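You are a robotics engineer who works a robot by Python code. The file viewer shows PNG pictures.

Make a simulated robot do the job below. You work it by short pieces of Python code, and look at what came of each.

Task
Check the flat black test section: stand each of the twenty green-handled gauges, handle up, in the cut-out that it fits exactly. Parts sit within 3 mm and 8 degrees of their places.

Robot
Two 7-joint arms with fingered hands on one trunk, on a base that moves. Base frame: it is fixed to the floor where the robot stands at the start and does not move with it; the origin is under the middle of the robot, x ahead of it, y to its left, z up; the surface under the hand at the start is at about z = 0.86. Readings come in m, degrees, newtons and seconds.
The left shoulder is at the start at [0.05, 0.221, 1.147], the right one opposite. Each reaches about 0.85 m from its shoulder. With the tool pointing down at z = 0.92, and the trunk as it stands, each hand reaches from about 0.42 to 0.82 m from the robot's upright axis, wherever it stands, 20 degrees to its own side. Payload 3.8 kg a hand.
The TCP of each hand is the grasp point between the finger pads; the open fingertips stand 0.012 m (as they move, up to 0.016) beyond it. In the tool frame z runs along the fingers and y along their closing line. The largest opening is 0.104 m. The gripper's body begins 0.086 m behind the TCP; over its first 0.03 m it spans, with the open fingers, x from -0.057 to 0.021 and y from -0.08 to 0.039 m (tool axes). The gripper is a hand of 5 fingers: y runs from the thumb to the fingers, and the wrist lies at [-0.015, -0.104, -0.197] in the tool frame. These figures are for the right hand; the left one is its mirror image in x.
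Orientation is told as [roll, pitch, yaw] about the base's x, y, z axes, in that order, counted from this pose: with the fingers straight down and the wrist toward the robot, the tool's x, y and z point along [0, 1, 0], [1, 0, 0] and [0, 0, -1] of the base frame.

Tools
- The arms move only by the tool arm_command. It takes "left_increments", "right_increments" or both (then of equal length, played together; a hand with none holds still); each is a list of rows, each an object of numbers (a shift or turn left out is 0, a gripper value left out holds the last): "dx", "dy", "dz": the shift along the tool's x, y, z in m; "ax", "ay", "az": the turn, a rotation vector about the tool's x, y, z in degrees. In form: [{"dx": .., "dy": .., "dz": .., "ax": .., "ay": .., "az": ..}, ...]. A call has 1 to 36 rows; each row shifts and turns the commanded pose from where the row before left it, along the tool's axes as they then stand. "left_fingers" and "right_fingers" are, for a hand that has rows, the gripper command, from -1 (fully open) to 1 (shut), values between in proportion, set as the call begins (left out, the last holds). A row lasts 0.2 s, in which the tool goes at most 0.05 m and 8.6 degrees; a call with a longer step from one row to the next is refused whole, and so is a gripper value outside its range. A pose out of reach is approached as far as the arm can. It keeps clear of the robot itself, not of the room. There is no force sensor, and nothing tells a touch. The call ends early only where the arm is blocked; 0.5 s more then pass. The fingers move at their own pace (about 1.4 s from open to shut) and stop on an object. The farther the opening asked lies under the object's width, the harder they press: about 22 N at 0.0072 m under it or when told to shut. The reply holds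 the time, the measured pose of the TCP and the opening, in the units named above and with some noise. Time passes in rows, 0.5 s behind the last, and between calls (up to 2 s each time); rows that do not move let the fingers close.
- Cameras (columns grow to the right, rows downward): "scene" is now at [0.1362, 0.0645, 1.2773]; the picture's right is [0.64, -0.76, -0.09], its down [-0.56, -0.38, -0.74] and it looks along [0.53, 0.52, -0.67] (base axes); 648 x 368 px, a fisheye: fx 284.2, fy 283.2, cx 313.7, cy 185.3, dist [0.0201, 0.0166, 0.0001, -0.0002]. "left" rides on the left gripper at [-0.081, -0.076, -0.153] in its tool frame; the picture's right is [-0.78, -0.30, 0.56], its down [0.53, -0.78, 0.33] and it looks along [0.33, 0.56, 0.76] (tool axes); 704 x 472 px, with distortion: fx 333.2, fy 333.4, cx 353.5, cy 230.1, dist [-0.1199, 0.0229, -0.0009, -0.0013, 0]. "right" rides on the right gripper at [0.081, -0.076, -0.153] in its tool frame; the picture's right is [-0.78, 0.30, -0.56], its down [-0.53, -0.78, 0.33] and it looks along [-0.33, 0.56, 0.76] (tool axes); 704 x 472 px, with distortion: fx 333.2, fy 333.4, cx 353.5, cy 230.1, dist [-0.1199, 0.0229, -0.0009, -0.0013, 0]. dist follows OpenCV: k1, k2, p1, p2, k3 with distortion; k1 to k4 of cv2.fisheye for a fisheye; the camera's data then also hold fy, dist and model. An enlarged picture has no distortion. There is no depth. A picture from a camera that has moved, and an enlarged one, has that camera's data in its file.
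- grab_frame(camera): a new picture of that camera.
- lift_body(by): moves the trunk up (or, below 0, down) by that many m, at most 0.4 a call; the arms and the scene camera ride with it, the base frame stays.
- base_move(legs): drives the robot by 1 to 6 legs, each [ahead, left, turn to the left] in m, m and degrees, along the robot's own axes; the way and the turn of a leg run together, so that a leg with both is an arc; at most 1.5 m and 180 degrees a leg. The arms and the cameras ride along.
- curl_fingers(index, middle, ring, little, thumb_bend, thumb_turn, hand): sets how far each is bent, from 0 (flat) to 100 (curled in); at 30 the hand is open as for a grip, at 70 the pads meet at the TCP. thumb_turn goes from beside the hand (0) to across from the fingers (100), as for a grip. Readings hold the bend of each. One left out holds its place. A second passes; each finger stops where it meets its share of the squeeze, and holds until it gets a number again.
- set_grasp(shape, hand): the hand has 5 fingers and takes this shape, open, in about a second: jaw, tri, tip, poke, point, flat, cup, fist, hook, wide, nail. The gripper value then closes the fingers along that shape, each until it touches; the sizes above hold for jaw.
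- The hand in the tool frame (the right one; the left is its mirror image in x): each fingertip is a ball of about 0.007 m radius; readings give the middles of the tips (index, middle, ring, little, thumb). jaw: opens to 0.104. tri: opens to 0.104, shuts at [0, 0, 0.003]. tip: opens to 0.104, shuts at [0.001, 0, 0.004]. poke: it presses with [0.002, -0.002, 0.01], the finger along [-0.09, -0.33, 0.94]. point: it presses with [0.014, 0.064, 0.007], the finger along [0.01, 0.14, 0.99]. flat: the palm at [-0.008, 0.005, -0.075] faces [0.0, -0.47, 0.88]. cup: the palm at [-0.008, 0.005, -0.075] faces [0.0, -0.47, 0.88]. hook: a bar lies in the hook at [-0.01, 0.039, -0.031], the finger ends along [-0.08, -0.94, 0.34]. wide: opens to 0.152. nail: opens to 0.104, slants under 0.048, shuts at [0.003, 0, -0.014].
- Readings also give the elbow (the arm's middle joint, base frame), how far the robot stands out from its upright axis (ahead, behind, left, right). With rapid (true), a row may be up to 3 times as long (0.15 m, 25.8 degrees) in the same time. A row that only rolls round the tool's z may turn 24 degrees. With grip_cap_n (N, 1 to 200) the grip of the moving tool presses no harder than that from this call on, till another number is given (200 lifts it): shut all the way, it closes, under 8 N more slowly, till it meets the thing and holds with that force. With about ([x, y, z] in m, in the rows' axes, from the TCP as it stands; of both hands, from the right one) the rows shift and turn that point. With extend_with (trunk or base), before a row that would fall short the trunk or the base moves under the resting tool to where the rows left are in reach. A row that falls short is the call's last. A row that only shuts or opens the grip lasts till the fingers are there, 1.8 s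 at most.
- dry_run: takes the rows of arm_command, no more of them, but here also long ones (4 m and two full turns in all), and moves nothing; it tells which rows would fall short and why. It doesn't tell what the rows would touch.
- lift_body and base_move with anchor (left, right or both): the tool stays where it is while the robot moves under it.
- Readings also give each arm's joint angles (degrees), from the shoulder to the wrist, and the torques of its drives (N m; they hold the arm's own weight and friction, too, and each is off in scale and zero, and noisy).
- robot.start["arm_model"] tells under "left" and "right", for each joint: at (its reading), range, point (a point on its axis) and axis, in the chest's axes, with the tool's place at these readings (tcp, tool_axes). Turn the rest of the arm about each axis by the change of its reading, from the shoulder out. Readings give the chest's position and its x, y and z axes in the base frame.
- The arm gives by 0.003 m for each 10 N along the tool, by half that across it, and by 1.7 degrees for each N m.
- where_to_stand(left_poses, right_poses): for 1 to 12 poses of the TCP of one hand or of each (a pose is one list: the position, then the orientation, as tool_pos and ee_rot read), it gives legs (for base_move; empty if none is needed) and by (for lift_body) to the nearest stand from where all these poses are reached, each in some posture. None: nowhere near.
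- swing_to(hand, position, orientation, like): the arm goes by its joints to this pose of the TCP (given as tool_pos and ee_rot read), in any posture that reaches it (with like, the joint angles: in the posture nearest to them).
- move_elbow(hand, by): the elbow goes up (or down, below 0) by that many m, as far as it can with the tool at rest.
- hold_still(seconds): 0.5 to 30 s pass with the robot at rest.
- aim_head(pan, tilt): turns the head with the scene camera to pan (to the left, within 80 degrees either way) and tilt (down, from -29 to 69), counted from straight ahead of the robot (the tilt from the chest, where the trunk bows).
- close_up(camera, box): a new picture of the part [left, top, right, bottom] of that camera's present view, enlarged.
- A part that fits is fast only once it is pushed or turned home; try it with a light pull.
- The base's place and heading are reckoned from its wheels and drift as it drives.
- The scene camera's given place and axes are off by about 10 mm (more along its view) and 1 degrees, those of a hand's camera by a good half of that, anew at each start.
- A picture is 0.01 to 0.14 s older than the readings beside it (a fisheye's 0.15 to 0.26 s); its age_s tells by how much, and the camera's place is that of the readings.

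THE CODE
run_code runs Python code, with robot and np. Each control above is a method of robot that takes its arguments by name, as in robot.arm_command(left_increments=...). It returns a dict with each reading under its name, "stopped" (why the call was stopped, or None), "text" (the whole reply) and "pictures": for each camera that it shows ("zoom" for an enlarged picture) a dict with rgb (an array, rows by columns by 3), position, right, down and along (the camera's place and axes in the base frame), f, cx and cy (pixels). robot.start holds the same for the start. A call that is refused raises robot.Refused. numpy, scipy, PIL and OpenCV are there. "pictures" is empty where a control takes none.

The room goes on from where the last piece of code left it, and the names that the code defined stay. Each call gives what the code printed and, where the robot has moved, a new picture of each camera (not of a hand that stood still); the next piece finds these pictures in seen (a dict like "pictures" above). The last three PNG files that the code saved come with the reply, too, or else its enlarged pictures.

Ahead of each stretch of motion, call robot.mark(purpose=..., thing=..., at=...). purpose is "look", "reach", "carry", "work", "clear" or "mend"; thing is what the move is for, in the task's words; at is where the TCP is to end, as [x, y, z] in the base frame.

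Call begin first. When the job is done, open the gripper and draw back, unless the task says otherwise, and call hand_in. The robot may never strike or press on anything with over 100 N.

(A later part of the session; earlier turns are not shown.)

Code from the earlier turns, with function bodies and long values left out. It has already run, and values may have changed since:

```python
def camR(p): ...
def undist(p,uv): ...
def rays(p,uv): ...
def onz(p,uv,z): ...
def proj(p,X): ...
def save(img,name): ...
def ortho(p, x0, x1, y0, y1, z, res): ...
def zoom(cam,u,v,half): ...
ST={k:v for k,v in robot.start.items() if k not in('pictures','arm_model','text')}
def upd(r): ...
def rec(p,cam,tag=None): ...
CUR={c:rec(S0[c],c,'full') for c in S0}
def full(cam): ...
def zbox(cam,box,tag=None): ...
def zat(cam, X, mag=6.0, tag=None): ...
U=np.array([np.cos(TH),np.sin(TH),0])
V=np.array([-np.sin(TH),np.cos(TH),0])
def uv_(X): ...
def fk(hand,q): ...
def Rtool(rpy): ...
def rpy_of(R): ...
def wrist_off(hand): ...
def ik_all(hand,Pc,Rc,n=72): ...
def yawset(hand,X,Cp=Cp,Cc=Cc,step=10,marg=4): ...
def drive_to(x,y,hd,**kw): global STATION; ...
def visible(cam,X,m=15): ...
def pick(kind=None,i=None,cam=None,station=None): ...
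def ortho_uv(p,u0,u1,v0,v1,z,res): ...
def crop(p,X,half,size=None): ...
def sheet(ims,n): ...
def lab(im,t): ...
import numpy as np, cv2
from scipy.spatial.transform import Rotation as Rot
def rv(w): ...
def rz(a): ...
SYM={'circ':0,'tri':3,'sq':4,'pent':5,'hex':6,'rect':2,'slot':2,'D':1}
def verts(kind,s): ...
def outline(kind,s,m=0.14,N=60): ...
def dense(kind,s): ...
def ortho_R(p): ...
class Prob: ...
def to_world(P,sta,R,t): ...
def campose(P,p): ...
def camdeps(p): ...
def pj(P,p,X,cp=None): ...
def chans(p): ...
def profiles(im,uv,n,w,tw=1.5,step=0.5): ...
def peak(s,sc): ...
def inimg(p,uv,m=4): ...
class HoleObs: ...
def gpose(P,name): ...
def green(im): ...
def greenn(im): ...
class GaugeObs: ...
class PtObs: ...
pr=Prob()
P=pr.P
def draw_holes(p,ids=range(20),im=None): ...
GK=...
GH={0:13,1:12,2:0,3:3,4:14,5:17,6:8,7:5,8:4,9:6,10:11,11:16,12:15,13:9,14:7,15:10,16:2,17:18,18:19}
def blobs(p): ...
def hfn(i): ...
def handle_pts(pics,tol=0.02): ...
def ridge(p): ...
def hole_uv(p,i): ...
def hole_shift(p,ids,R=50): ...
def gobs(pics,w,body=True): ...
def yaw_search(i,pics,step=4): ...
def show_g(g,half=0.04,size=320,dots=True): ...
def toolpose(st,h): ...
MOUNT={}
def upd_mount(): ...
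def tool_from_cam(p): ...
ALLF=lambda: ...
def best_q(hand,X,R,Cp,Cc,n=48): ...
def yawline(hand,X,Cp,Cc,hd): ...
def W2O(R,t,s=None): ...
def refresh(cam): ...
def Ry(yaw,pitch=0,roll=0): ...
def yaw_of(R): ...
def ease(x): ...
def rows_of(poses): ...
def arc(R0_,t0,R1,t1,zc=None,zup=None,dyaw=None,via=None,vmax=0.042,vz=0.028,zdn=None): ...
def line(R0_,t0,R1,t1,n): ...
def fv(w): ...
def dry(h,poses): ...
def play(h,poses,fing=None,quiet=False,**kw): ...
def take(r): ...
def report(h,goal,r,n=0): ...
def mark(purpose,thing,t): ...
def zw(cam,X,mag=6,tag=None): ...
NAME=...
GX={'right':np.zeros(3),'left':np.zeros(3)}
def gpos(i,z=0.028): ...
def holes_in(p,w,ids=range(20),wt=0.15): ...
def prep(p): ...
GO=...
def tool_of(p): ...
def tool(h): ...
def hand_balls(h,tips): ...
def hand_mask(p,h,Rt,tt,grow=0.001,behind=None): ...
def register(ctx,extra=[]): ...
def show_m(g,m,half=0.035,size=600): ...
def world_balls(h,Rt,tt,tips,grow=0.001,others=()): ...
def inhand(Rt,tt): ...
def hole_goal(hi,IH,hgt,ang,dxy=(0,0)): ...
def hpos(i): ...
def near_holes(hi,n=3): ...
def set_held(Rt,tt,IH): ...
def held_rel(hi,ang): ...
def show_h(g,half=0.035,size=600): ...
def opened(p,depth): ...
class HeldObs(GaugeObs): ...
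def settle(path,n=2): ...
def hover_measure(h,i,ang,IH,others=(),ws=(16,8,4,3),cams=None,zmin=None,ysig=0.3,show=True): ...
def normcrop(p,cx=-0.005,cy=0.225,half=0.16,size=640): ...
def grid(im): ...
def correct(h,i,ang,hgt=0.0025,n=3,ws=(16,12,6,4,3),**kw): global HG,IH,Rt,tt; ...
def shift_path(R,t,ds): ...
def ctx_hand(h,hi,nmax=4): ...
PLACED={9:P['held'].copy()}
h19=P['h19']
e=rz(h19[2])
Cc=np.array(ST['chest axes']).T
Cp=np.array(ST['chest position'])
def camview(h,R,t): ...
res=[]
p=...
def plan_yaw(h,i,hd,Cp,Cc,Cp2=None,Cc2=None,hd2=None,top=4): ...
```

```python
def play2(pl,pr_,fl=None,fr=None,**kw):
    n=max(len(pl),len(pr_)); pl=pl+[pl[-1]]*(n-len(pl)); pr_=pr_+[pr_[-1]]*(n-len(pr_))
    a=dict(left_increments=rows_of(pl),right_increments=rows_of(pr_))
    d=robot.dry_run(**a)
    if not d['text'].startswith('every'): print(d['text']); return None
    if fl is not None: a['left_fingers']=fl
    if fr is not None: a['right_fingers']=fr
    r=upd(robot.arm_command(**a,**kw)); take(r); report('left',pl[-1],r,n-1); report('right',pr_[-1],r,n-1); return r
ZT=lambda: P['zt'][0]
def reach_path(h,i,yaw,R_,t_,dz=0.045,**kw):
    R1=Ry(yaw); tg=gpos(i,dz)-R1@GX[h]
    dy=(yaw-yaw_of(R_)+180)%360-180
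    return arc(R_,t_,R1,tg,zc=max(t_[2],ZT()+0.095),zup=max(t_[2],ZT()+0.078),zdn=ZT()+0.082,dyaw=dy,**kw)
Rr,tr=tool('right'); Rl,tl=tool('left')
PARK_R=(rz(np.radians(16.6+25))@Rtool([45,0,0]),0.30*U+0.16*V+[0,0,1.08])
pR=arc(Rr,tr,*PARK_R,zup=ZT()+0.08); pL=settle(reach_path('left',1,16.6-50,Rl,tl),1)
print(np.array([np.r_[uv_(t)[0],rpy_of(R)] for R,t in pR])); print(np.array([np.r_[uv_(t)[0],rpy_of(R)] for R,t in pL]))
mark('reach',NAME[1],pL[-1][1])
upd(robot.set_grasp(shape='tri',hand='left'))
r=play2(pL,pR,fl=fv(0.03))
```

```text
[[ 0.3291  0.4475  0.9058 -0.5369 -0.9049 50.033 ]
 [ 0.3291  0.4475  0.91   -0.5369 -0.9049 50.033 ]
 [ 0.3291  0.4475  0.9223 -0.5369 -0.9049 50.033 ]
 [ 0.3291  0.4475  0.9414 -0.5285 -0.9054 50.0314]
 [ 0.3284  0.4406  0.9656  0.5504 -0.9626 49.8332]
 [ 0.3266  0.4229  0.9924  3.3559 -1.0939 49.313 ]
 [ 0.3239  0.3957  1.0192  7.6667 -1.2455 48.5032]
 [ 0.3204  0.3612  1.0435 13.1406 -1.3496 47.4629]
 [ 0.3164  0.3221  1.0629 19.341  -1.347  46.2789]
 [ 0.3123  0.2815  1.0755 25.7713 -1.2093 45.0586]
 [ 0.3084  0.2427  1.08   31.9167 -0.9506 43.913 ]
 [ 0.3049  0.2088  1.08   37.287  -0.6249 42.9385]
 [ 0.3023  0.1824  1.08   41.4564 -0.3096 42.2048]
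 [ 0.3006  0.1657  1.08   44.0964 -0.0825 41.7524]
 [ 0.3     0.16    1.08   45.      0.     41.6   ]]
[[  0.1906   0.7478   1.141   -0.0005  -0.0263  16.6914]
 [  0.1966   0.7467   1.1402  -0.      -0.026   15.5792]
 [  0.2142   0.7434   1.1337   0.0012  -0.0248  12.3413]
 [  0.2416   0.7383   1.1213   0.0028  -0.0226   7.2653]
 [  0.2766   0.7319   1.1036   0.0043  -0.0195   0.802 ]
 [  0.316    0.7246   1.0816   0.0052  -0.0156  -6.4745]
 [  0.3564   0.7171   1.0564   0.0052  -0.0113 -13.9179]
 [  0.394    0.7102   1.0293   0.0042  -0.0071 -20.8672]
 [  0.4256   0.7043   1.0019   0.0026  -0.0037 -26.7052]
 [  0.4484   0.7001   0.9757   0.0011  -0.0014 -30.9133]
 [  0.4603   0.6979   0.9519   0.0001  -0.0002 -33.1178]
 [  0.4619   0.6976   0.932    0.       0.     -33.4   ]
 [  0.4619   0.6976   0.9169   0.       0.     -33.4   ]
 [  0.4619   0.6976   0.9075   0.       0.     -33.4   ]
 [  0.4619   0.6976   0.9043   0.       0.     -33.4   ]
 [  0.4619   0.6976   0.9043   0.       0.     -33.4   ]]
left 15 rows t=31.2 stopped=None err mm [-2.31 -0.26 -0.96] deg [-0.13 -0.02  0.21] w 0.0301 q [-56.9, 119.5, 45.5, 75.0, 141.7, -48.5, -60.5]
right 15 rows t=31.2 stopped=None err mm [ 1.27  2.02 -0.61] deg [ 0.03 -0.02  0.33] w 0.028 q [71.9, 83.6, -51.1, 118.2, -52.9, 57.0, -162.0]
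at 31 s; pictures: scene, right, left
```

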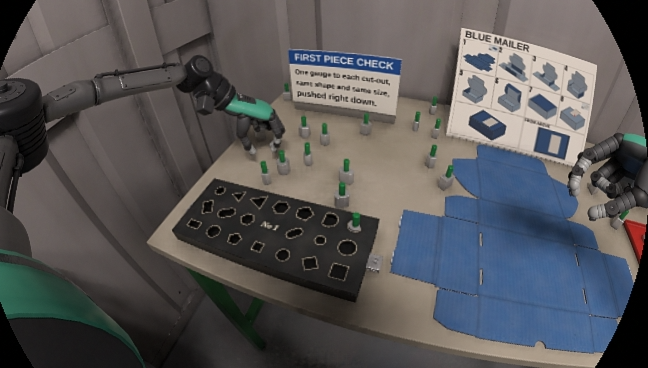

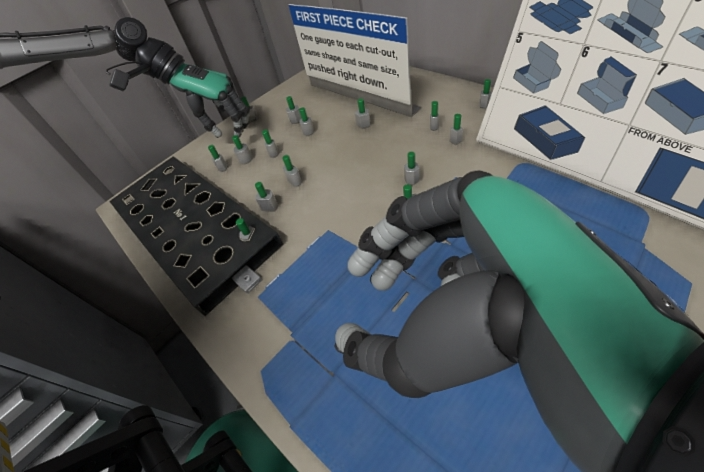

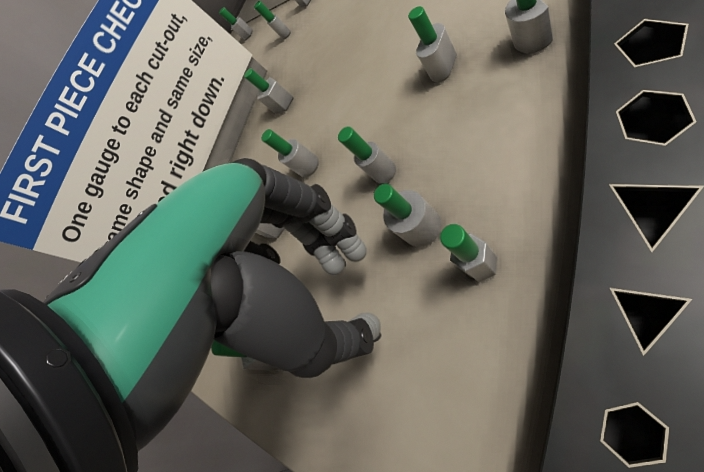

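```python
print(r['text'])
ctx=[zw('left',hpos(k),2.5,('h',k)) for k in(1,3)]+[zw('left',gpos(i),4,('g',i)) for i in(8,6,7,4) ]+[zw('scene',hpos(k),6,('h',k)) for k in(8,11)]+[zw('right',hpos(k),6,('h',k)) for k in(9,18)]
ctx=[p for p in ctx if p is not None]; N=register(ctx); print(pr.rms,[(p['cam'],P[p['view']]*1000) for p in ctx[::2]])
Rt,tt=tool('left'); print(uv_(tt),rpy_of(Rt),uv_(gpos(1)))
zs_=[zw('scene',gpos(1),4),zw('right',gpos(1),6),zw('left',gpos(1),1.6)]
ims=[]
for p in zs_:
    im=p['rgb'].copy()
    for i in GK:
        q=pj(P,p,np.array([gpos(i,0),gpos(i,0.053)]))
        if np.abs(q).max()<3000: cv2.line(im,tuple(q[0].astype(int)),tuple(q[1].astype(int)),(255,0,0),2); cv2.putText(im,str(i),tuple(q[1].astype(int)),0,0.7,(255,255,0),2)
    ims.append(cv2.resize(im,None,fx=648/im.shape[0],fy=648/im.shape[0]))
save(np.hstack(ims[:2]),'a.png'); save(ims[2],'b.png')
```

```text
t: 31.2
left_tool_pos: [0.2363, 0.8018, 0.9034]
left_ee_rot: [-0.2, 0.1, -33.3]
left_width: 0.0301
left_shape: tri
left_bend: [58.0, 58.0, 95.0, 96.0, 58.0, 100.0]
left_fingertips: [[-0.0089, 0.0216, 0.0044], [0.008, 0.0219, 0.0043], [0.0257, -0.0068, -0.056], [0.0364, -0.0079, -0.0616], [-0.0001, -0.0234, 0.0034]]
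left_joint angles: [-56.9, 119.5, 45.5, 75.0, 141.7, -48.5, -60.5]
left_joint torques: [19.2, 2.49, 7.42, -2.61, 0.56, 0.37, -0.06]
left_elbow: [-0.1485, 0.7904, 1.1965]
right_tool_pos: [0.2422, 0.2416, 1.0809]
right_ee_rot: [44.9, -0.1, 41.9]
right_width: 0.028
right_shape: tri
right_bend: [60.0, 60.0, 95.0, 96.0, 59.0, 100.0]
right_fingertips: [[0.0088, 0.0203, 0.0033], [-0.0094, 0.0211, 0.0033], [-0.0255, -0.0068, -0.055], [-0.0355, -0.0084, -0.0619], [-0.0003, -0.0215, 0.0028]]
right_joint angles: [71.9, 83.6, -51.1, 118.2, -52.9, 57.0, -162.0]
right_joint torques: [8.35, 3.53, 7.58, -0.34, 0.46, -0.74, -0.07]
right_elbow: [0.0407, -0.1706, 1.136]
left joints allow a turn about the tool's z of: [30.0, -40.0]
right joints allow a turn about the tool's z of: [170.0, 0.0]
trunk travel left (down, up): [-0.225, 0.231]
robot x, y, heading: [-0.211, 0.2826, 16.6]
stands out: [0.641, 0.348, 0.53, 0.577]
chest position: [-0.2008, 0.2907, 1.1504]
chest axes: [[0.9477, 0.285, -0.1436], [-0.288, 0.9576, 0.0], [0.1375, 0.0413, 0.9896]]
head pan, tilt: [22.1, 36.0]
0.33558442413948814 [('left', array([ 1.6114, -1.2796,  1.7728, -1.1798, -0.8501,  1.4601])), ('left', array([ 1.6114, -1.2796,  1.7728, -1.1798, -0.8501,  1.4601])), ('left', array([ 1.6114, -1.2796,  1.7728, -1.1798, -0.8501,  1.4601])), ('scene', array([ 0.6733,  0.5439,  0.0563,  0.9519,  0.0881, -0.0599])), ('right', array([ 1.04  ,  0.788 ,  1.1922,  2.2137,  0.8952, -3.9501]))]
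[[0.4618 0.6971 0.9034]] [ -0.0129  -0.1643 -33.2958] [[0.4619 0.6976 0.8873]]
at 31 s; pictures: a.png, b.png
```

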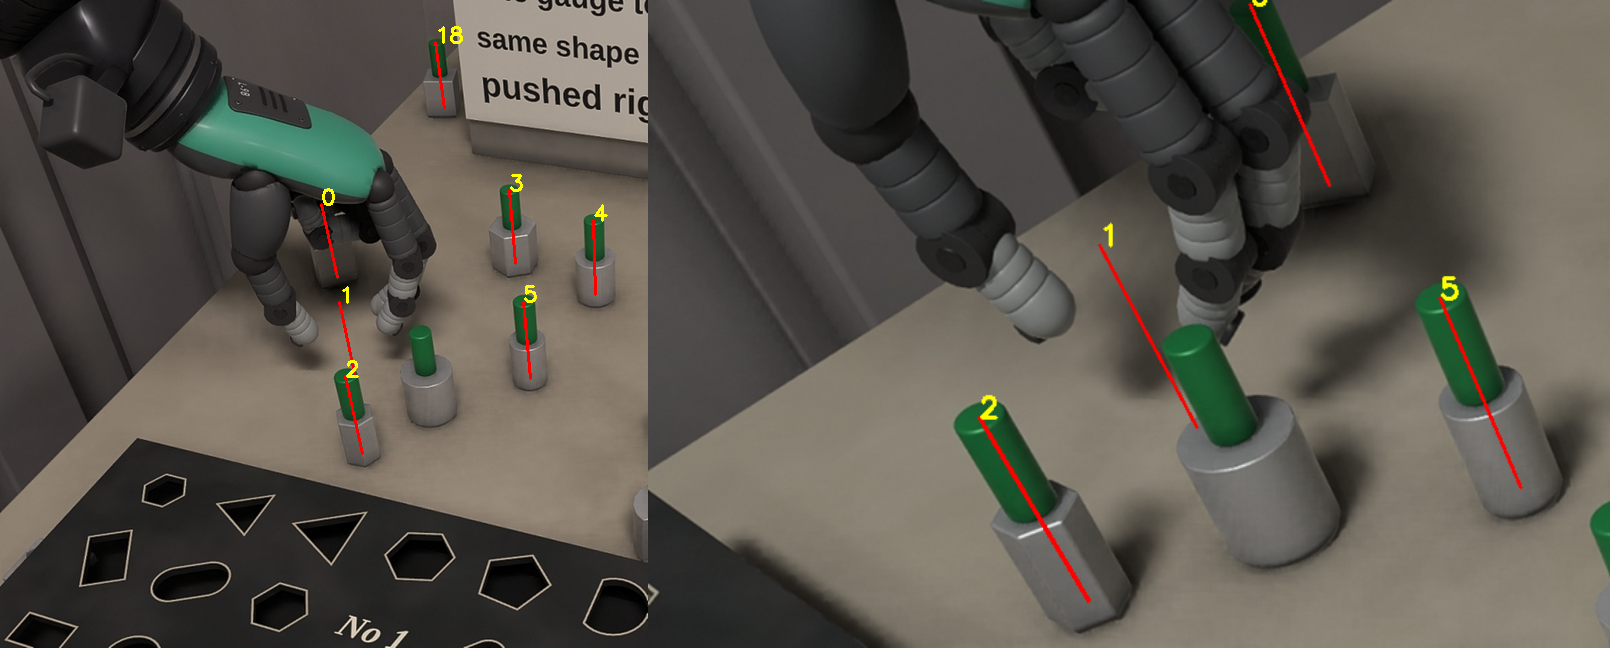

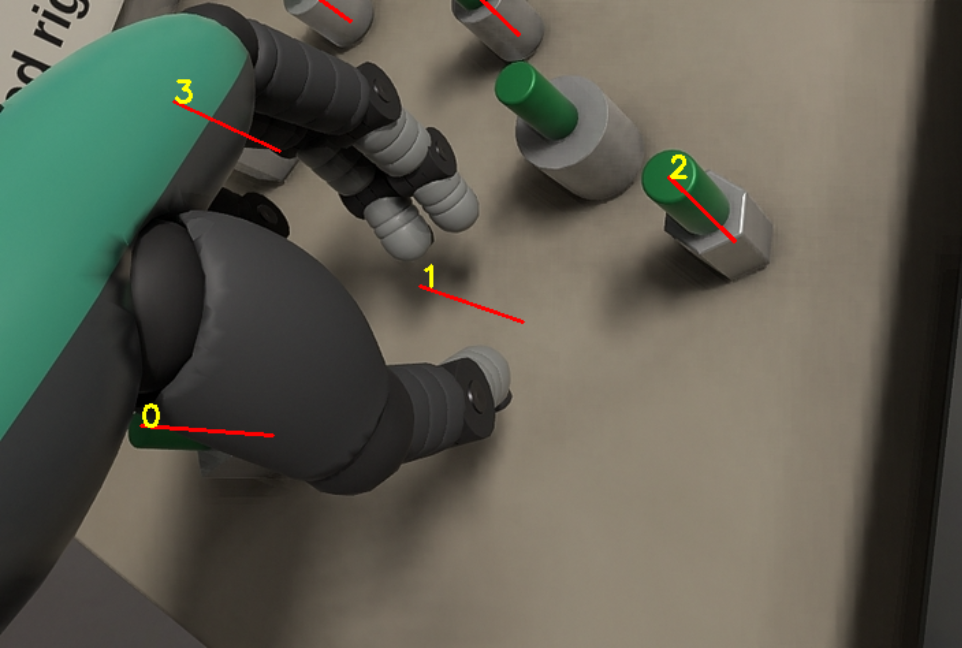

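```python
def relocate(i,pics,guess=None):
    nm='g%d'%i
    if guess is not None: P[nm][:2]=guess[:2]
    pr.prior[nm][0][:]=P[nm]
    for p in pics: p['tag']=('g',i)
    pr.solve(handle_pts(pics,0.015),[nm],it=3,c=5)
    for w in(8,4): O=gobs(pics,w,False); pr.solve(O,[nm],it=2)
    if GK[i]!='circ':
        yaw_search(i,pics,3); pr.prior[nm][0][:]=P[nm]
    for w in(5,3): O=gobs(pics,w); pr.solve(O,[nm],it=2)
    print('gauge',i,uv_(gpos(i))[0],np.degrees(P[nm][3]).round(1),'rms %.2f'%pr.rms,[g.n for g in O]); return O
def wray(p,uv,z):
    R,t=campose(P,p); n=(np.array(uv,float)-[p['cx'],p['cy']])/p['f']; d=R@np.r_[n,1]; return t+d*(z-t[2])/d[2]
gs_=wray(zs_[0],(421,332),ZT()+0.053); print(uv_(gs_))
# the old sightings of this gauge no longer count
GO=[g for g in GO if g.i not in(1,9)]
O=relocate(1,[zw(c,gs_-[0,0,0.025],6 if c!='left' else 4) for c in('scene','right','left')],gs_)
def tips_open(h,w):
    s=1 if h=='right' else -1
    return np.array([[.009*s,w/2+.0066,.0044],[-.0087*s,w/2+.007,.004],[-.0257*s,-.007,-.056],[-.0364*s,-.008,-.0616],[0,-w/2-.0083,.0034]])
def obstacles(skip=()):
    C=[]  # vertical cylinders x,y,r,z0,z1
    for j in GK:
        if j in skip: continue
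        if j in PLACED: g=PLACED[j]
        else: g=P['g%d'%j]
        z0=ZT()+g[2]; r=np.linalg.norm(dense(GK[j],P['gs%d'%j]),axis=1).max()
        C+=[[g[0],g[1],r,z0,z0+0.0283,j],[g[0],g[1],0.006,z0,z0+0.0535,j]]
    return np.array(C)
def clear_of(B,C):
    dr=np.linalg.norm(B[:,None,:2]-C[None,:,:2],axis=2)-C[None,:,2]; dz=B[:,None,2]-C[None,:,4]
    d=np.where((dr<0)&(dz<0),np.maximum(dr,dz),np.hypot(np.maximum(dr,0),np.maximum(dz,0)))-B[:,None,3]
    k=np.unravel_index(d.argmin(),d.shape); return d.min(),int(C[k[1],5])
def hand_clear(h,R,t,w,skip=()):
    B=hand_balls(h,tips_open(h,w)); B=np.c_[B[:,:3]@R.T+t,B[:,3]]; return clear_of(B,obstacles(skip))
for y in range(-110,11,15): print(y,[np.round(hand_clear('left',Ry(16.6+y),gpos(1,0.045),w,(1,))[0]*1000,1) for w in(0.03,0.024)],best_q('left',gpos(1,0.045),Ry(16.6+y),Cp,Cc)[1])
save(np.hstack([show_g(g,size=400) for g in O]),'a.png')
```

```text
[[0.4518 0.6428 0.9123]]
gauge 1 [0.4509 0.6431 0.8873] 0.0 rms 0.70 [153, 155, 139]
-110 [np.float64(30.1), np.float64(29.1)] 12.453356626966865
-95 [np.float64(23.5), np.float64(24.3)] 17.466261089924743
-80 [np.float64(18.2), np.float64(19.7)] 16.276963023888356
-65 [np.float64(15.4), np.float64(16.4)] 24.037145393780506
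-50 [np.float64(8.0), np.float64(9.5)] 33.761099650452934
-35 [np.float64(2.0), np.float64(4.5)] 36.73392998742462
-20 [np.float64(0.5), np.float64(3.3)] 41.24915703094278
-5 [np.float64(4.6), np.float64(6.6)] 37.665712630645075
10 [np.float64(11.9), np.float64(12.8)] 21.290993615765842
at 31 s; pictures: a.png
```

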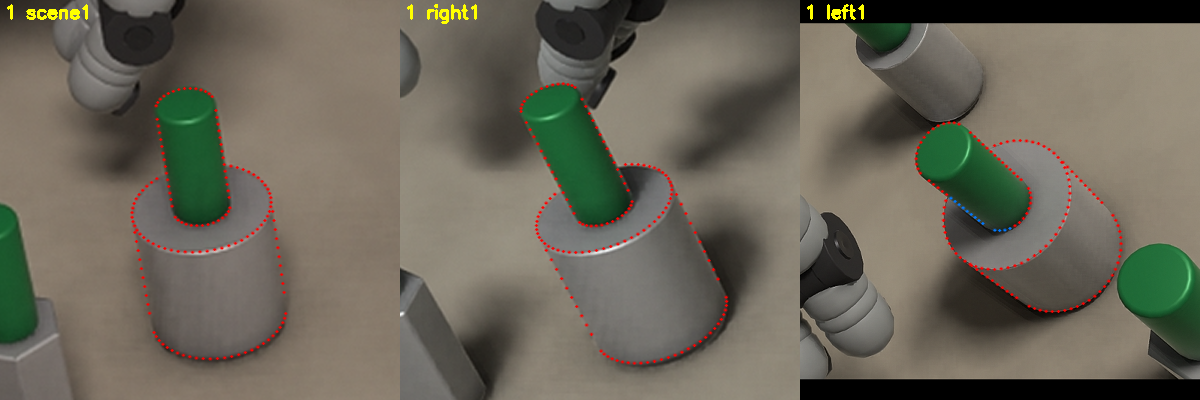

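```python
EST={}
def go(h,path,fing=None,**kw):
    d=dry(h,path)
    if not d['text'].startswith('every'): print('DRY:',d['text']); raise RuntimeError('path falls short')
    r=play(h,path,fing,quiet=True,**kw); EST[h]=path[-1]; R,t=tool(h)
    print(f"  {h} {len(path)-1} rows t={ST['t']} stop={r['stopped']} err",((t-path[-1][1])*1000).round(1),'w',ST[h+'_width'],'q',np.round(ST[h+'_joint angles']))
    if r['stopped']: print(r['text'][:400]); raise RuntimeError('stopped')
    return r
def over_path(h,i,yaw,R_,t_,dz=0.076,**kw):
    R1=Ry(yaw); tg=gpos(i,dz)-R1@GX[h]; dy=(yaw-yaw_of(R_)+180)%360-180
    return arc(R_,t_,R1,tg,zc=max(t_[2],ZT()+0.10),zup=max(t_[2],ZT()+0.080),zdn=ZT()+0.088,dyaw=dy,**kw)
def look_pick(h,i,show=True):
    """gauge's handle in the tool frame, from the hand camera (and the table's height)"""
    p=zw(h,gpos(i,0.028),4,('g',i)); v=p['view']
    hp1=handle_pts([p],0.008)
    if not hp1:
        save(np.hstack([CUR[h]['rgb'],p['rgb'][:472]]),'a.png'); raise RuntimeError('gauge not where expected')
    pr.solve(hp1,[v],it=3,c=8)
    for w in(16,8,4):
        Rt,tt=tool(h); B=world_balls(h,Rt,tt,ST[h+'_fingertips']); O=[HeldObs(pr,p,i,GK[i],'g%d'%i,w,B,onplate=False)]; pr.solve(O,[v],it=2)
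    Rt,tt=tool(h); d=Rt.T@(gpos(i,0.041)-tt)
    print('  handle in tool frame',(d*1000).round(1),'view',(P[v]*1000).round(1),'rms %.2f'%pr.rms,O[0].n,'/',getattr(O[0],'nvis',0))
    if show: save(show_h(O[0],0.04,500),'a.png')
    return Rt,tt,O[0]
h='left'; i=1; yaw=16.6-70
path=settle(over_path(h,i,yaw,Rt,tt),1); print(min(hand_clear(h,R,t,0.03)[0] for R,t in path))
mark('mend',NAME[i],gpos(i,0.045)); go(h,path,fv(0.026))
Rt,tt,o=look_pick(h,i)
```

```text
0.017270137756713703
  left 9 rows t=33.2 stop=None err [-2.2 -0.1 -0.3] w 0.0268 q [-58. 124.  51.  74. 145. -60. -73.]
  handle in tool frame [-0.5 -0.1 34.7] view [ 0.8 -1.5 -0.2 -1.9  0.3  1.4] rms 0.86 128 / 145
at 33 s; pictures: scene, left, a.png
```

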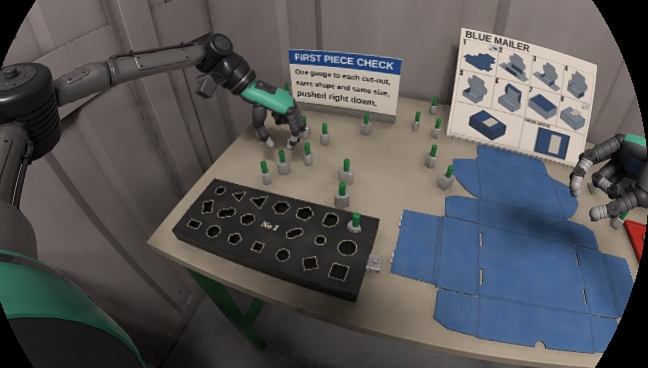

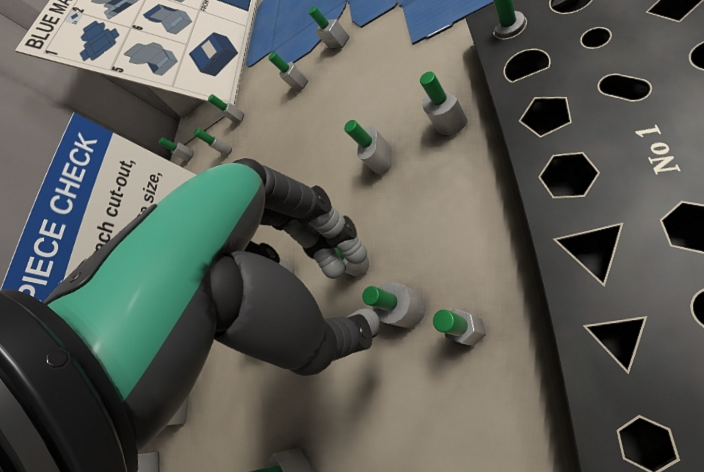

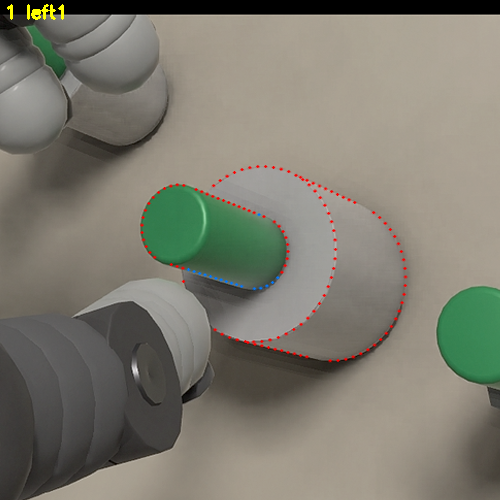

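```python
def grasp(h,i,yaw,Rt,tt,cap=5,dz=0.045):
    R1=Ry(yaw); tg=gpos(i,dz)-R1@GX[h]
    go(h,line(Rt,tt,R1,tg,4))
    r=upd(robot.arm_command(**{h+'_increments':[{'dx':0}],h+'_fingers':1},grip_cap_n=cap)); take(r)
    print('  shut t',r['t'],r[h+'_width'],r[h+'_fingertips'][:2],r[h+'_fingertips'][4],r[h+'_bend'])
    return R1,tg
def look_held_table(h,i,R1,tg):
    """pose of the gripped gauge, still on the table, in the tool frame"""
    p=zw(h,gpos(i,0.02),4.5,('held',i)); Rt,tt=tool(h); v=p['view']
    # trust the commanded pose (just checked by eye) more than the noisy reading
    Rc,tc=campose(P,p); P[v][3:]+=Rc.T@(tg-tt); Rt,tt=tool(h)
    g=P['g%d'%i].copy(); pr.add('held',g,[.003,.003,.0004,1e-9 if GK[i]=='circ' else .15,.03,.03]); B=world_balls(h,Rt,tt,ST[h+'_fingertips'])
    for w in(30,20,10,5,3):
        O=[HeldObs(pr,p,i,GK[i],'held',w,B,onplate=False)]; pr.solve(O,['held'],it=3)
    IH=inhand(Rt,tt); d=P['held']-g
    print('  moved by grip',(d[:3]*1000).round(1),np.degrees(d[3:]).round(1),'handle in tool',((IH[1]+IH[0]@[0,0,0.041])*1000).round(1),'rms %.2f'%pr.rms,O[0].n,'/',O[0].nvis)
    return Rt,tt,IH,O[0]
R1,tg=grasp(h,i,yaw,Rt,tt)
Rt,tt,IH,o=look_held_table(h,i,R1,tg); save(np.hstack([show_h(o,0.04,640),grid(normcrop(o.p,cx=0.005))]),'a.png')
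```

```text
left 4 rows t=34.4 stop=None err [-2.   0.6  0.4] w 0.0268 q [-61. 124.  51.  74. 145. -58. -75.]
  shut t 36.3 0.0043 [[-0.0081, 0.0058, 0.0032], [0.0083, 0.0074, 0.0039]] [-0.0008, -0.0127, 0.0028] [70.0, 70.0, 98.0, 99.0, 66.0, 100.0]
  moved by grip [-0.5  0.6  0.3] [0.  0.4 0.1] handle in tool [-0.1 -0.5  3.7] rms 0.66 85 / 94
at 36 s; pictures: scene, left, a.png
```

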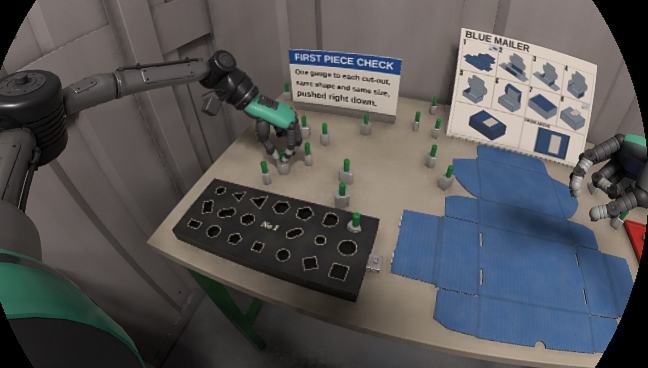

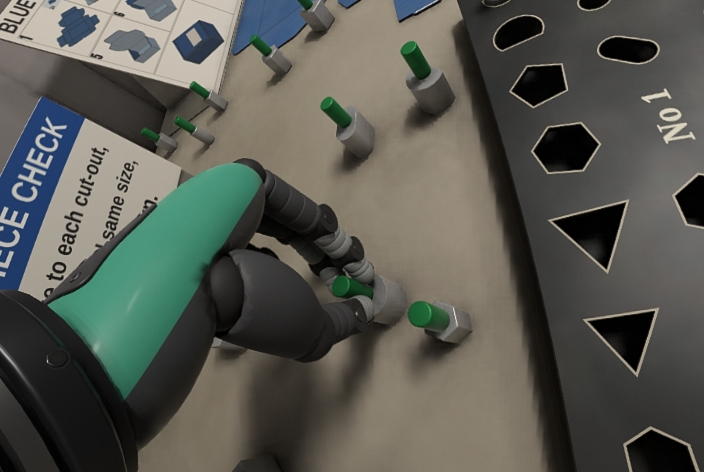

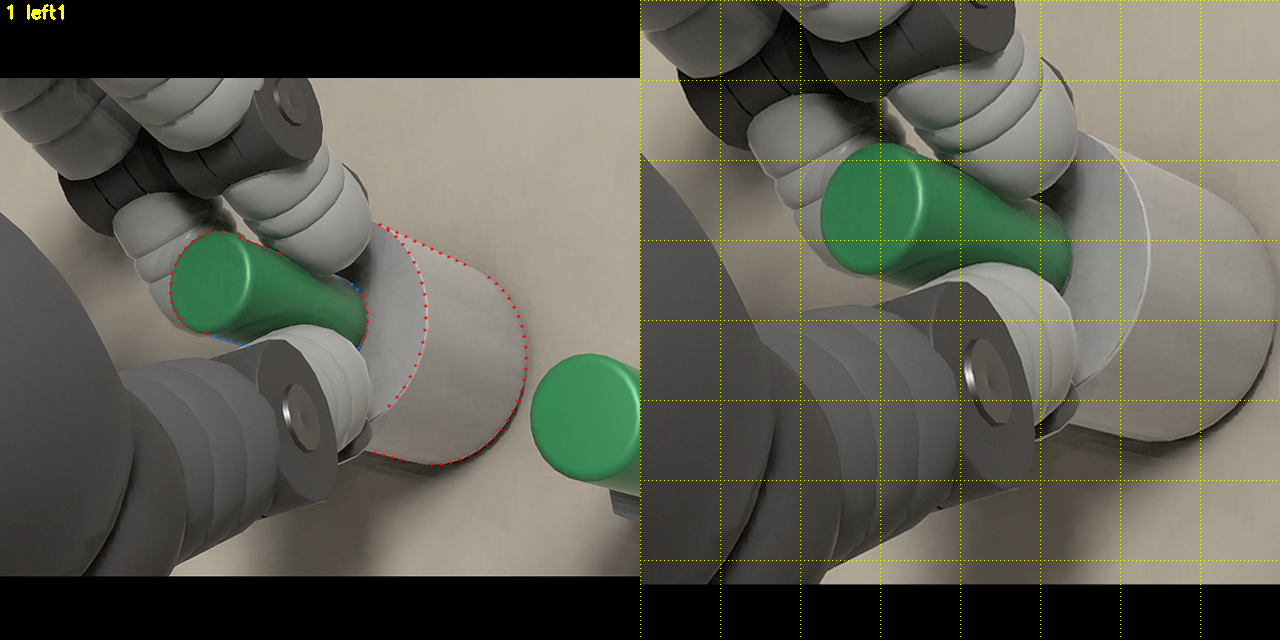

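```python
def gauge_balls(i,Rg,tg_):
    o=dense(GK[i],P['gs%d'%i])[::5]; L=np.vstack([np.c_[o,np.full(len(o),z)] for z in(0,0.014,0.028)]+[np.c_[o*0.5,np.zeros(len(o))],[[0,0,0]]])
    return np.c_[L@Rg.T+tg_,np.zeros(len(L))]
def fine(path,k=3):
    out=[]
    for (Ra,ta),(Rb,tb) in zip(path[:-1],path[1:]):
        w=Rot.from_matrix(Rb@Ra.T).as_rotvec(); out+=[(rv(w*j/k)@Ra,ta+(tb-ta)*j/k) for j in range(k)]
    return out+[path[-1]]
def carry_clear(h,i,IH,path):
    C=obstacles((i,)); m=(9,-1)
    for R,t in fine(path):
        m=min(m,clear_of(gauge_balls(i,R@IH[0],t+R@IH[1]),C),hand_clear(h,R,t,0.005,(i,)))
    return m
def carry(h,i,Rt,tt,IH,dyaw,hgt=0.007,**kw):
    hi=GH[i]; g=Rt@IH[0]; y0=np.arctan2(g[1,0],g[0,0])
    if GK[i]=='circ': ang=y0+np.radians(dyaw)
    else:
        per=2*np.pi/SYM[GK[i]]; a=P['h%d'%hi][2]; ang=a+per*np.round((y0+np.radians(dyaw)-a)/per)
    R1,t1=hole_goal(hi,IH,hgt,ang); zb=tt[2]-(tt+Rt@IH[1])[2]+ZT()
    path=settle(arc(Rt,tt,R1,t1,zc=max(tt[2],zb+0.078),zup=max(tt[2],zb+0.058),zdn=zb+0.068,dyaw=np.degrees(ang-y0),**kw),2)
    c=carry_clear(h,i,IH,path); print('  carry: yaw %.0f -> %.0f, clearance %.1f mm to gauge %d'%(yaw_of(Rt),yaw_of(R1),c[0]*1000,c[1])); assert c[0]>0.004
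    mark('carry',NAME[i],t1-[0,0,hgt+0.024]); go(h,path); return ang
def others_near(hi): return [j for j in PLACED if np.linalg.norm(PLACED[j][:2]-P['h%d'%hi][:2])<0.11]
def world_balls(h,Rt,tt,tips,grow=0.001,others=()):
    B=hand_balls(h,tips); W=[np.c_[B[:,:3]@Rt.T+tt,B[:,3]+grow]]
    for j in others:
        g=PLACED.get(j,P['g%d'%j]); z0=P['zt'][0]+g[2]
        W.append(np.array([[g[0],g[1],z0+z,0.0075] for z in np.arange(0.03,0.052,0.003)]))
    return np.vstack(W)
def ctx_far(cam,hi,n=2):
    if CUR[cam]['st']['t']!=ST['t']: refresh(cam)
    p=prep(CUR[cam]); Rc,tc=campose(P,p); c=hpos(hi)
    ks=sorted(near_holes(hi,8),key=lambda k:np.linalg.norm(hpos(k)[:2]-tc[:2])+np.linalg.norm(hpos(k)-c)*0.5)[:1]
    far=[k for k in (8,11,15,17,2,4) if np.linalg.norm(hpos(k)-hpos(ks[0]))>0.1 and np.linalg.norm(hpos(k)-c)>0.08]
    far.sort(key=lambda k:np.linalg.norm(hpos(k)[:2]-tc[:2])); ks+=far[:n-1]
    return [p for p in (zw(cam,hpos(k),6,('h',k)) for k in ks) if p is not None]
REG=[]
def hover_measure(h,i,ang,IH,ws=(24,16,8,4,3),cams=None,zmin=None,ysig=0.15,show=True,tsig=.06,psig=.004):
    hi=GH[i]; cams=cams or (h,'scene','right' if h=='left' else 'left'); ctx=ctx_hand(h,hi,3)
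    for cam in cams[1:]: ctx+=ctx_far(cam,hi)
    zs_=[zw(c,hpos(hi)+[0,0,0.02 if c==h else 0.012],4.5 if c==h else 6,('held',i)) for c in cams]; zs_=[z for z in zs_ if z is not None]
    for z in zs_:
        if z['cam']!=h: c=dict(z); c['tag']=('h',hi); ctx.append(c)
    N=register(ctx); Rt,tt=tool(h); cnt={c:sum(g.n for g in N if g.p['cam']==c) for c in cams}; rr=pr.rms; REG.append(N)
    zs_=[z for z in zs_ if cnt[z['cam']]>80]
    set_held(Rt,tt,IH); pr.prior['held'][1][:]=[psig,psig,psig,1e-9 if GK[i]=='circ' else ysig,tsig,tsig]
    Bw=world_balls(h,Rt,tt,ST[h+'_fingertips'],others=others_near(hi)); pred=held_rel(hi,ang)
    for w in ws:
        HG=[HeldObs(pr,p,i,GK[i],'held',w if p['cam']==h else max(3,w//3),Bw,zmin) for p in zs_]; pr.solve(HG,['held'],it=3)
    m=held_rel(hi,ang)
    print('  reg %.2f'%rr,list(cnt.values()),'pred',pred.round(2)); print('  MEAS',m.round(2),'sd',(pr.sd['held'][:3]*1000).round(2),np.degrees(pr.sd['held'][3:]).round(1),'rms %.2f'%pr.rms,[(g.n,getattr(g,'nvis',0)) for g in HG])
    if show: save(np.hstack([show_h(g,0.036,620) for g in HG]),'a.png')
    return Rt,tt,inhand(Rt,tt),HG
ang=carry(h,i,Rt,tt,IH,-12)
Rt,tt,IH,HG=hover_measure(h,i,ang,IH); print(ST['left_fingertips'])
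```

```text
carry: yaw -53 -> -65, clearance 20.5 mm to gauge 9
  left 17 rows t=39.8 stop=None err [-3.1  0.6  2.1] w 0.0043 q [-43. 122.  46. 122. 128. -41. -44.]
  reg 0.11 [471, 1137, 439] pred [-1.46  0.03  7.61 -0.23 -0.2   0.17]
  MEAS [-0.73  0.46  6.6  -0.23  0.81 -0.26] sd [0.03 0.03 0.05] [0.  0.1 0.1] rms 0.92 [(82, 93), (106, 112), (76, 90)]
[[-0.0081, 0.0058, 0.0032], [0.0083, 0.0074, 0.0039], [0.0249, -0.0054, -0.0642], [0.0367, -0.0064, -0.0694], [-0.0008, -0.0127, 0.0028]]
at 40 s; pictures: scene, left, a.png
```

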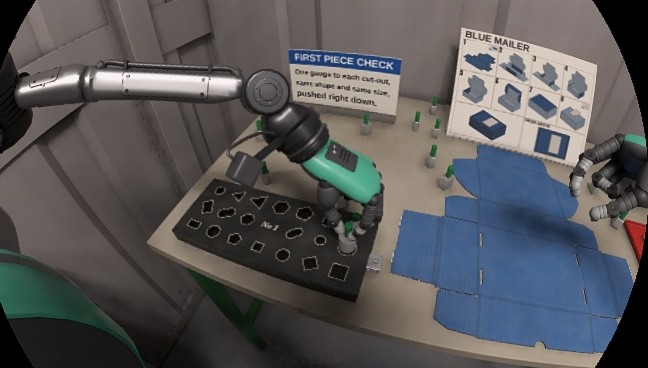

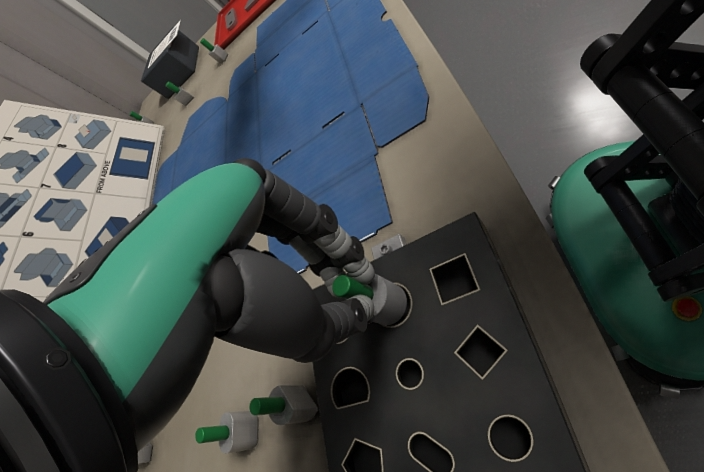

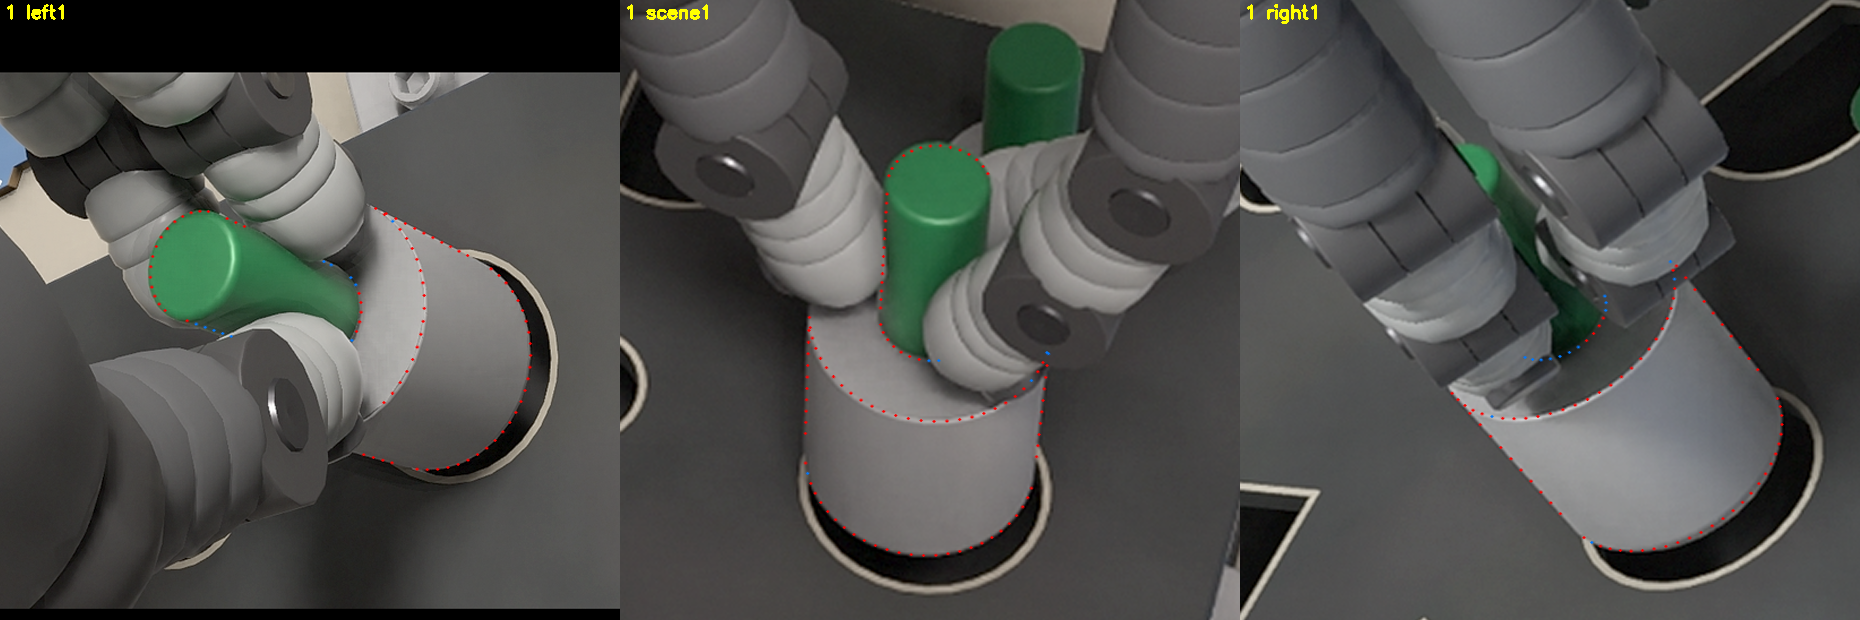

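```python
def goal_keep(i,ang,Rt,tt,IH,hgt,tilt_tol=1.2,yaw_tol=0.35,bias=(0,0)):
    """tool pose that centres the gauge at the plate's level; small tilts are left alone"""
    g=P['held']; hi=GH[i]; w=np.array([g[4],g[5],0.])
    if np.degrees(np.linalg.norm(w))>tilt_tol: w=w*0
    a=g[3] if (GK[i]=='circ' or abs(np.degrees((g[3]-ang+np.pi)%(2*np.pi)-np.pi))<yaw_tol) else ang
    Rg=rv(w)@rz(a); t=hpos(hi)+np.r_[bias,0]+(np.array([0,0,hgt]) if hgt>=0 else Rg[:,2]*hgt)
    R=Rg@IH[0].T; return R,t-R@IH[1]
LOG=[]
def step(h,i,ang,hgt,n=3,ws=(12,6,4,3),**kw):
    global Rt,tt,IH,HG
    R1,t1=goal_keep(i,ang,Rt,tt,IH,hgt,**kw); d=(t1-tt)*1000; IH0=IH
    go(h,settle(line(Rt,tt,R1,t1,n),1))
    Rt,tt,IH,HG=hover_measure(h,i,ang,IH,ws=ws,zmin=P['zs'][0]+0.0012 if hgt<0 else None)
    print('  move',d.round(2),'tool err',((tt-t1)*1000).round(2),'in-hand change',((IH[1]-IH0[1])*1000).round(2),np.degrees(Rot.from_matrix(IH[0]@IH0[0].T).as_rotvec()).round(1))
    LOG.append((h,i,hgt,d,(tt-t1)*1000)); return held_rel(GH[i],ang)
m=step(h,i,ang,0.0015)
```

```text
left 4 rows t=40.7 stop=None err [-1.   1.2  0.2] w 0.0043 q [-44. 122.  45. 122. 128. -40. -44.]
  reg 0.12 [439, 1140, 451] pred [ 0.28  0.12  1.   -0.23  0.85 -0.24]
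  MEAS [ 0.14  0.22  1.25 -0.23  1.14  0.2 ] sd [0.04 0.03 0.05] [0.  0.1 0.1] rms 1.07 [(77, 94), (100, 109), (63, 89)]
  move [ 0.73 -0.46 -5.1 ] tool err [ 0.29  0.08 -0.5 ] in-hand change [-0.08 -0.15 -0.25] [ 0.4 -0.3 -0. ]
at 41 s; pictures: scene, left, a.png
```

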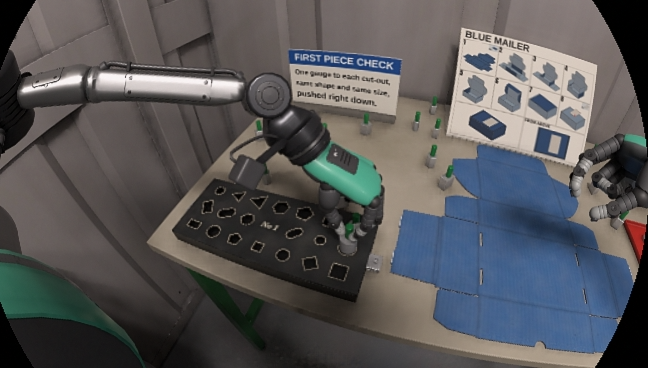

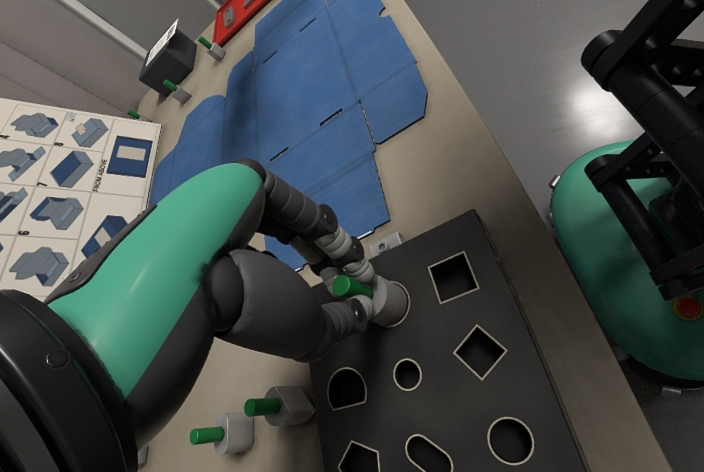

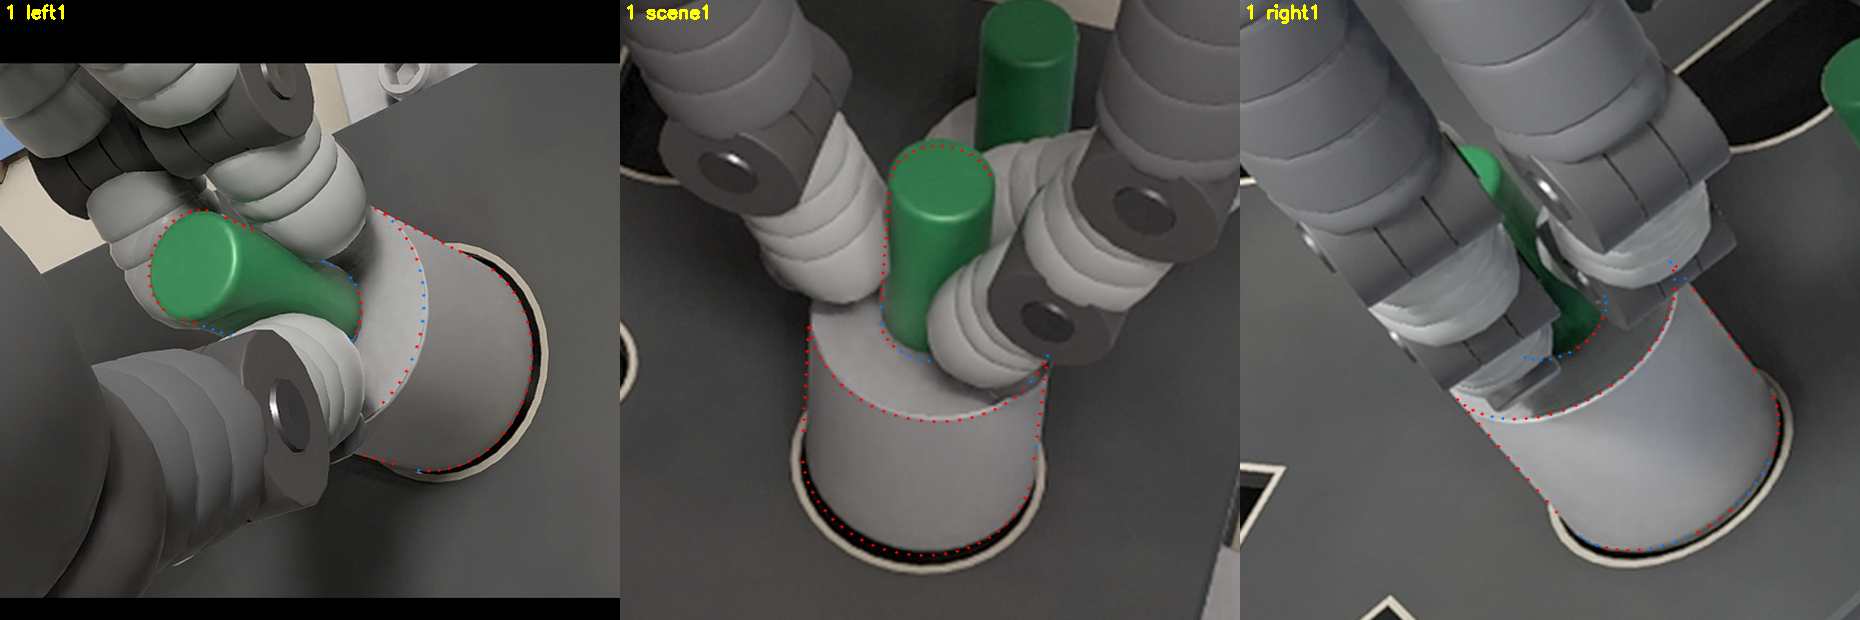

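```python
def step(h,i,ang,hgt,n=3,ws=(12,6,4,3),**kw):
    global Rt,tt,IH,HG
    R1,t1=goal_keep(i,ang,Rt,tt,IH,hgt,**kw); d=(t1-tt)*1000; IH0=IH
    if hgt<0:
        h0=held_rel(GH[i],ang)[2]/1000; Ra,ta=goal_keep(i,ang,Rt,tt,IH,max(h0-0.0007,0.0),**kw)
        path=[(Rt,tt),(Ra,ta)]+[(R1,ta+(t1-ta)*f) for f in(0.3,0.7,1.0)]
    else: path=line(Rt,tt,R1,t1,n)
    go(h,settle(path,3))
    Rt,tt,IH,HG=hover_measure(h,i,ang,IH,ws=ws,zmin=P['zs'][0]+0.0012 if hgt<0 else None)
    print('  move',d.round(2),'tool err',((tt-t1)*1000).round(2),'in-hand change',((IH[1]-IH0[1])*1000).round(2),np.degrees(Rot.from_matrix(IH[0]@IH0[0].T).as_rotvec()).round(1))
    LOG.append((h,i,hgt,d,(tt-t1)*1000)); return held_rel(GH[i],ang)
mark('work',NAME[i],tt-[0,0,0.025]); m=step(h,i,ang,-0.004,ws=(24,12,6,4,3))
```

```text
left 7 rows t=42.2 stop=None err [-0.4  0.2  2.2] w 0.0043 q [-45. 122.  45. 122. 127. -39. -44.]
  reg 0.14 [416, 1134, 449] pred [ 0.43 -0.48 -3.64 -0.21  1.14  0.24]
  MEAS [ 0.32 -0.3  -3.68 -0.21  1.3   0.11] sd [0.07 0.06 0.08] [0.  0.1 0.2] rms 1.00 [(57, 67), (74, 80), (48, 60)]
  move [-0.16 -0.14 -5.25] tool err [ 0.48 -0.56  0.36] in-hand change [-0.02 -0.21  0.05] [0.1 0.2 0. ]
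at 42 s; pictures: scene, left, a.png
```

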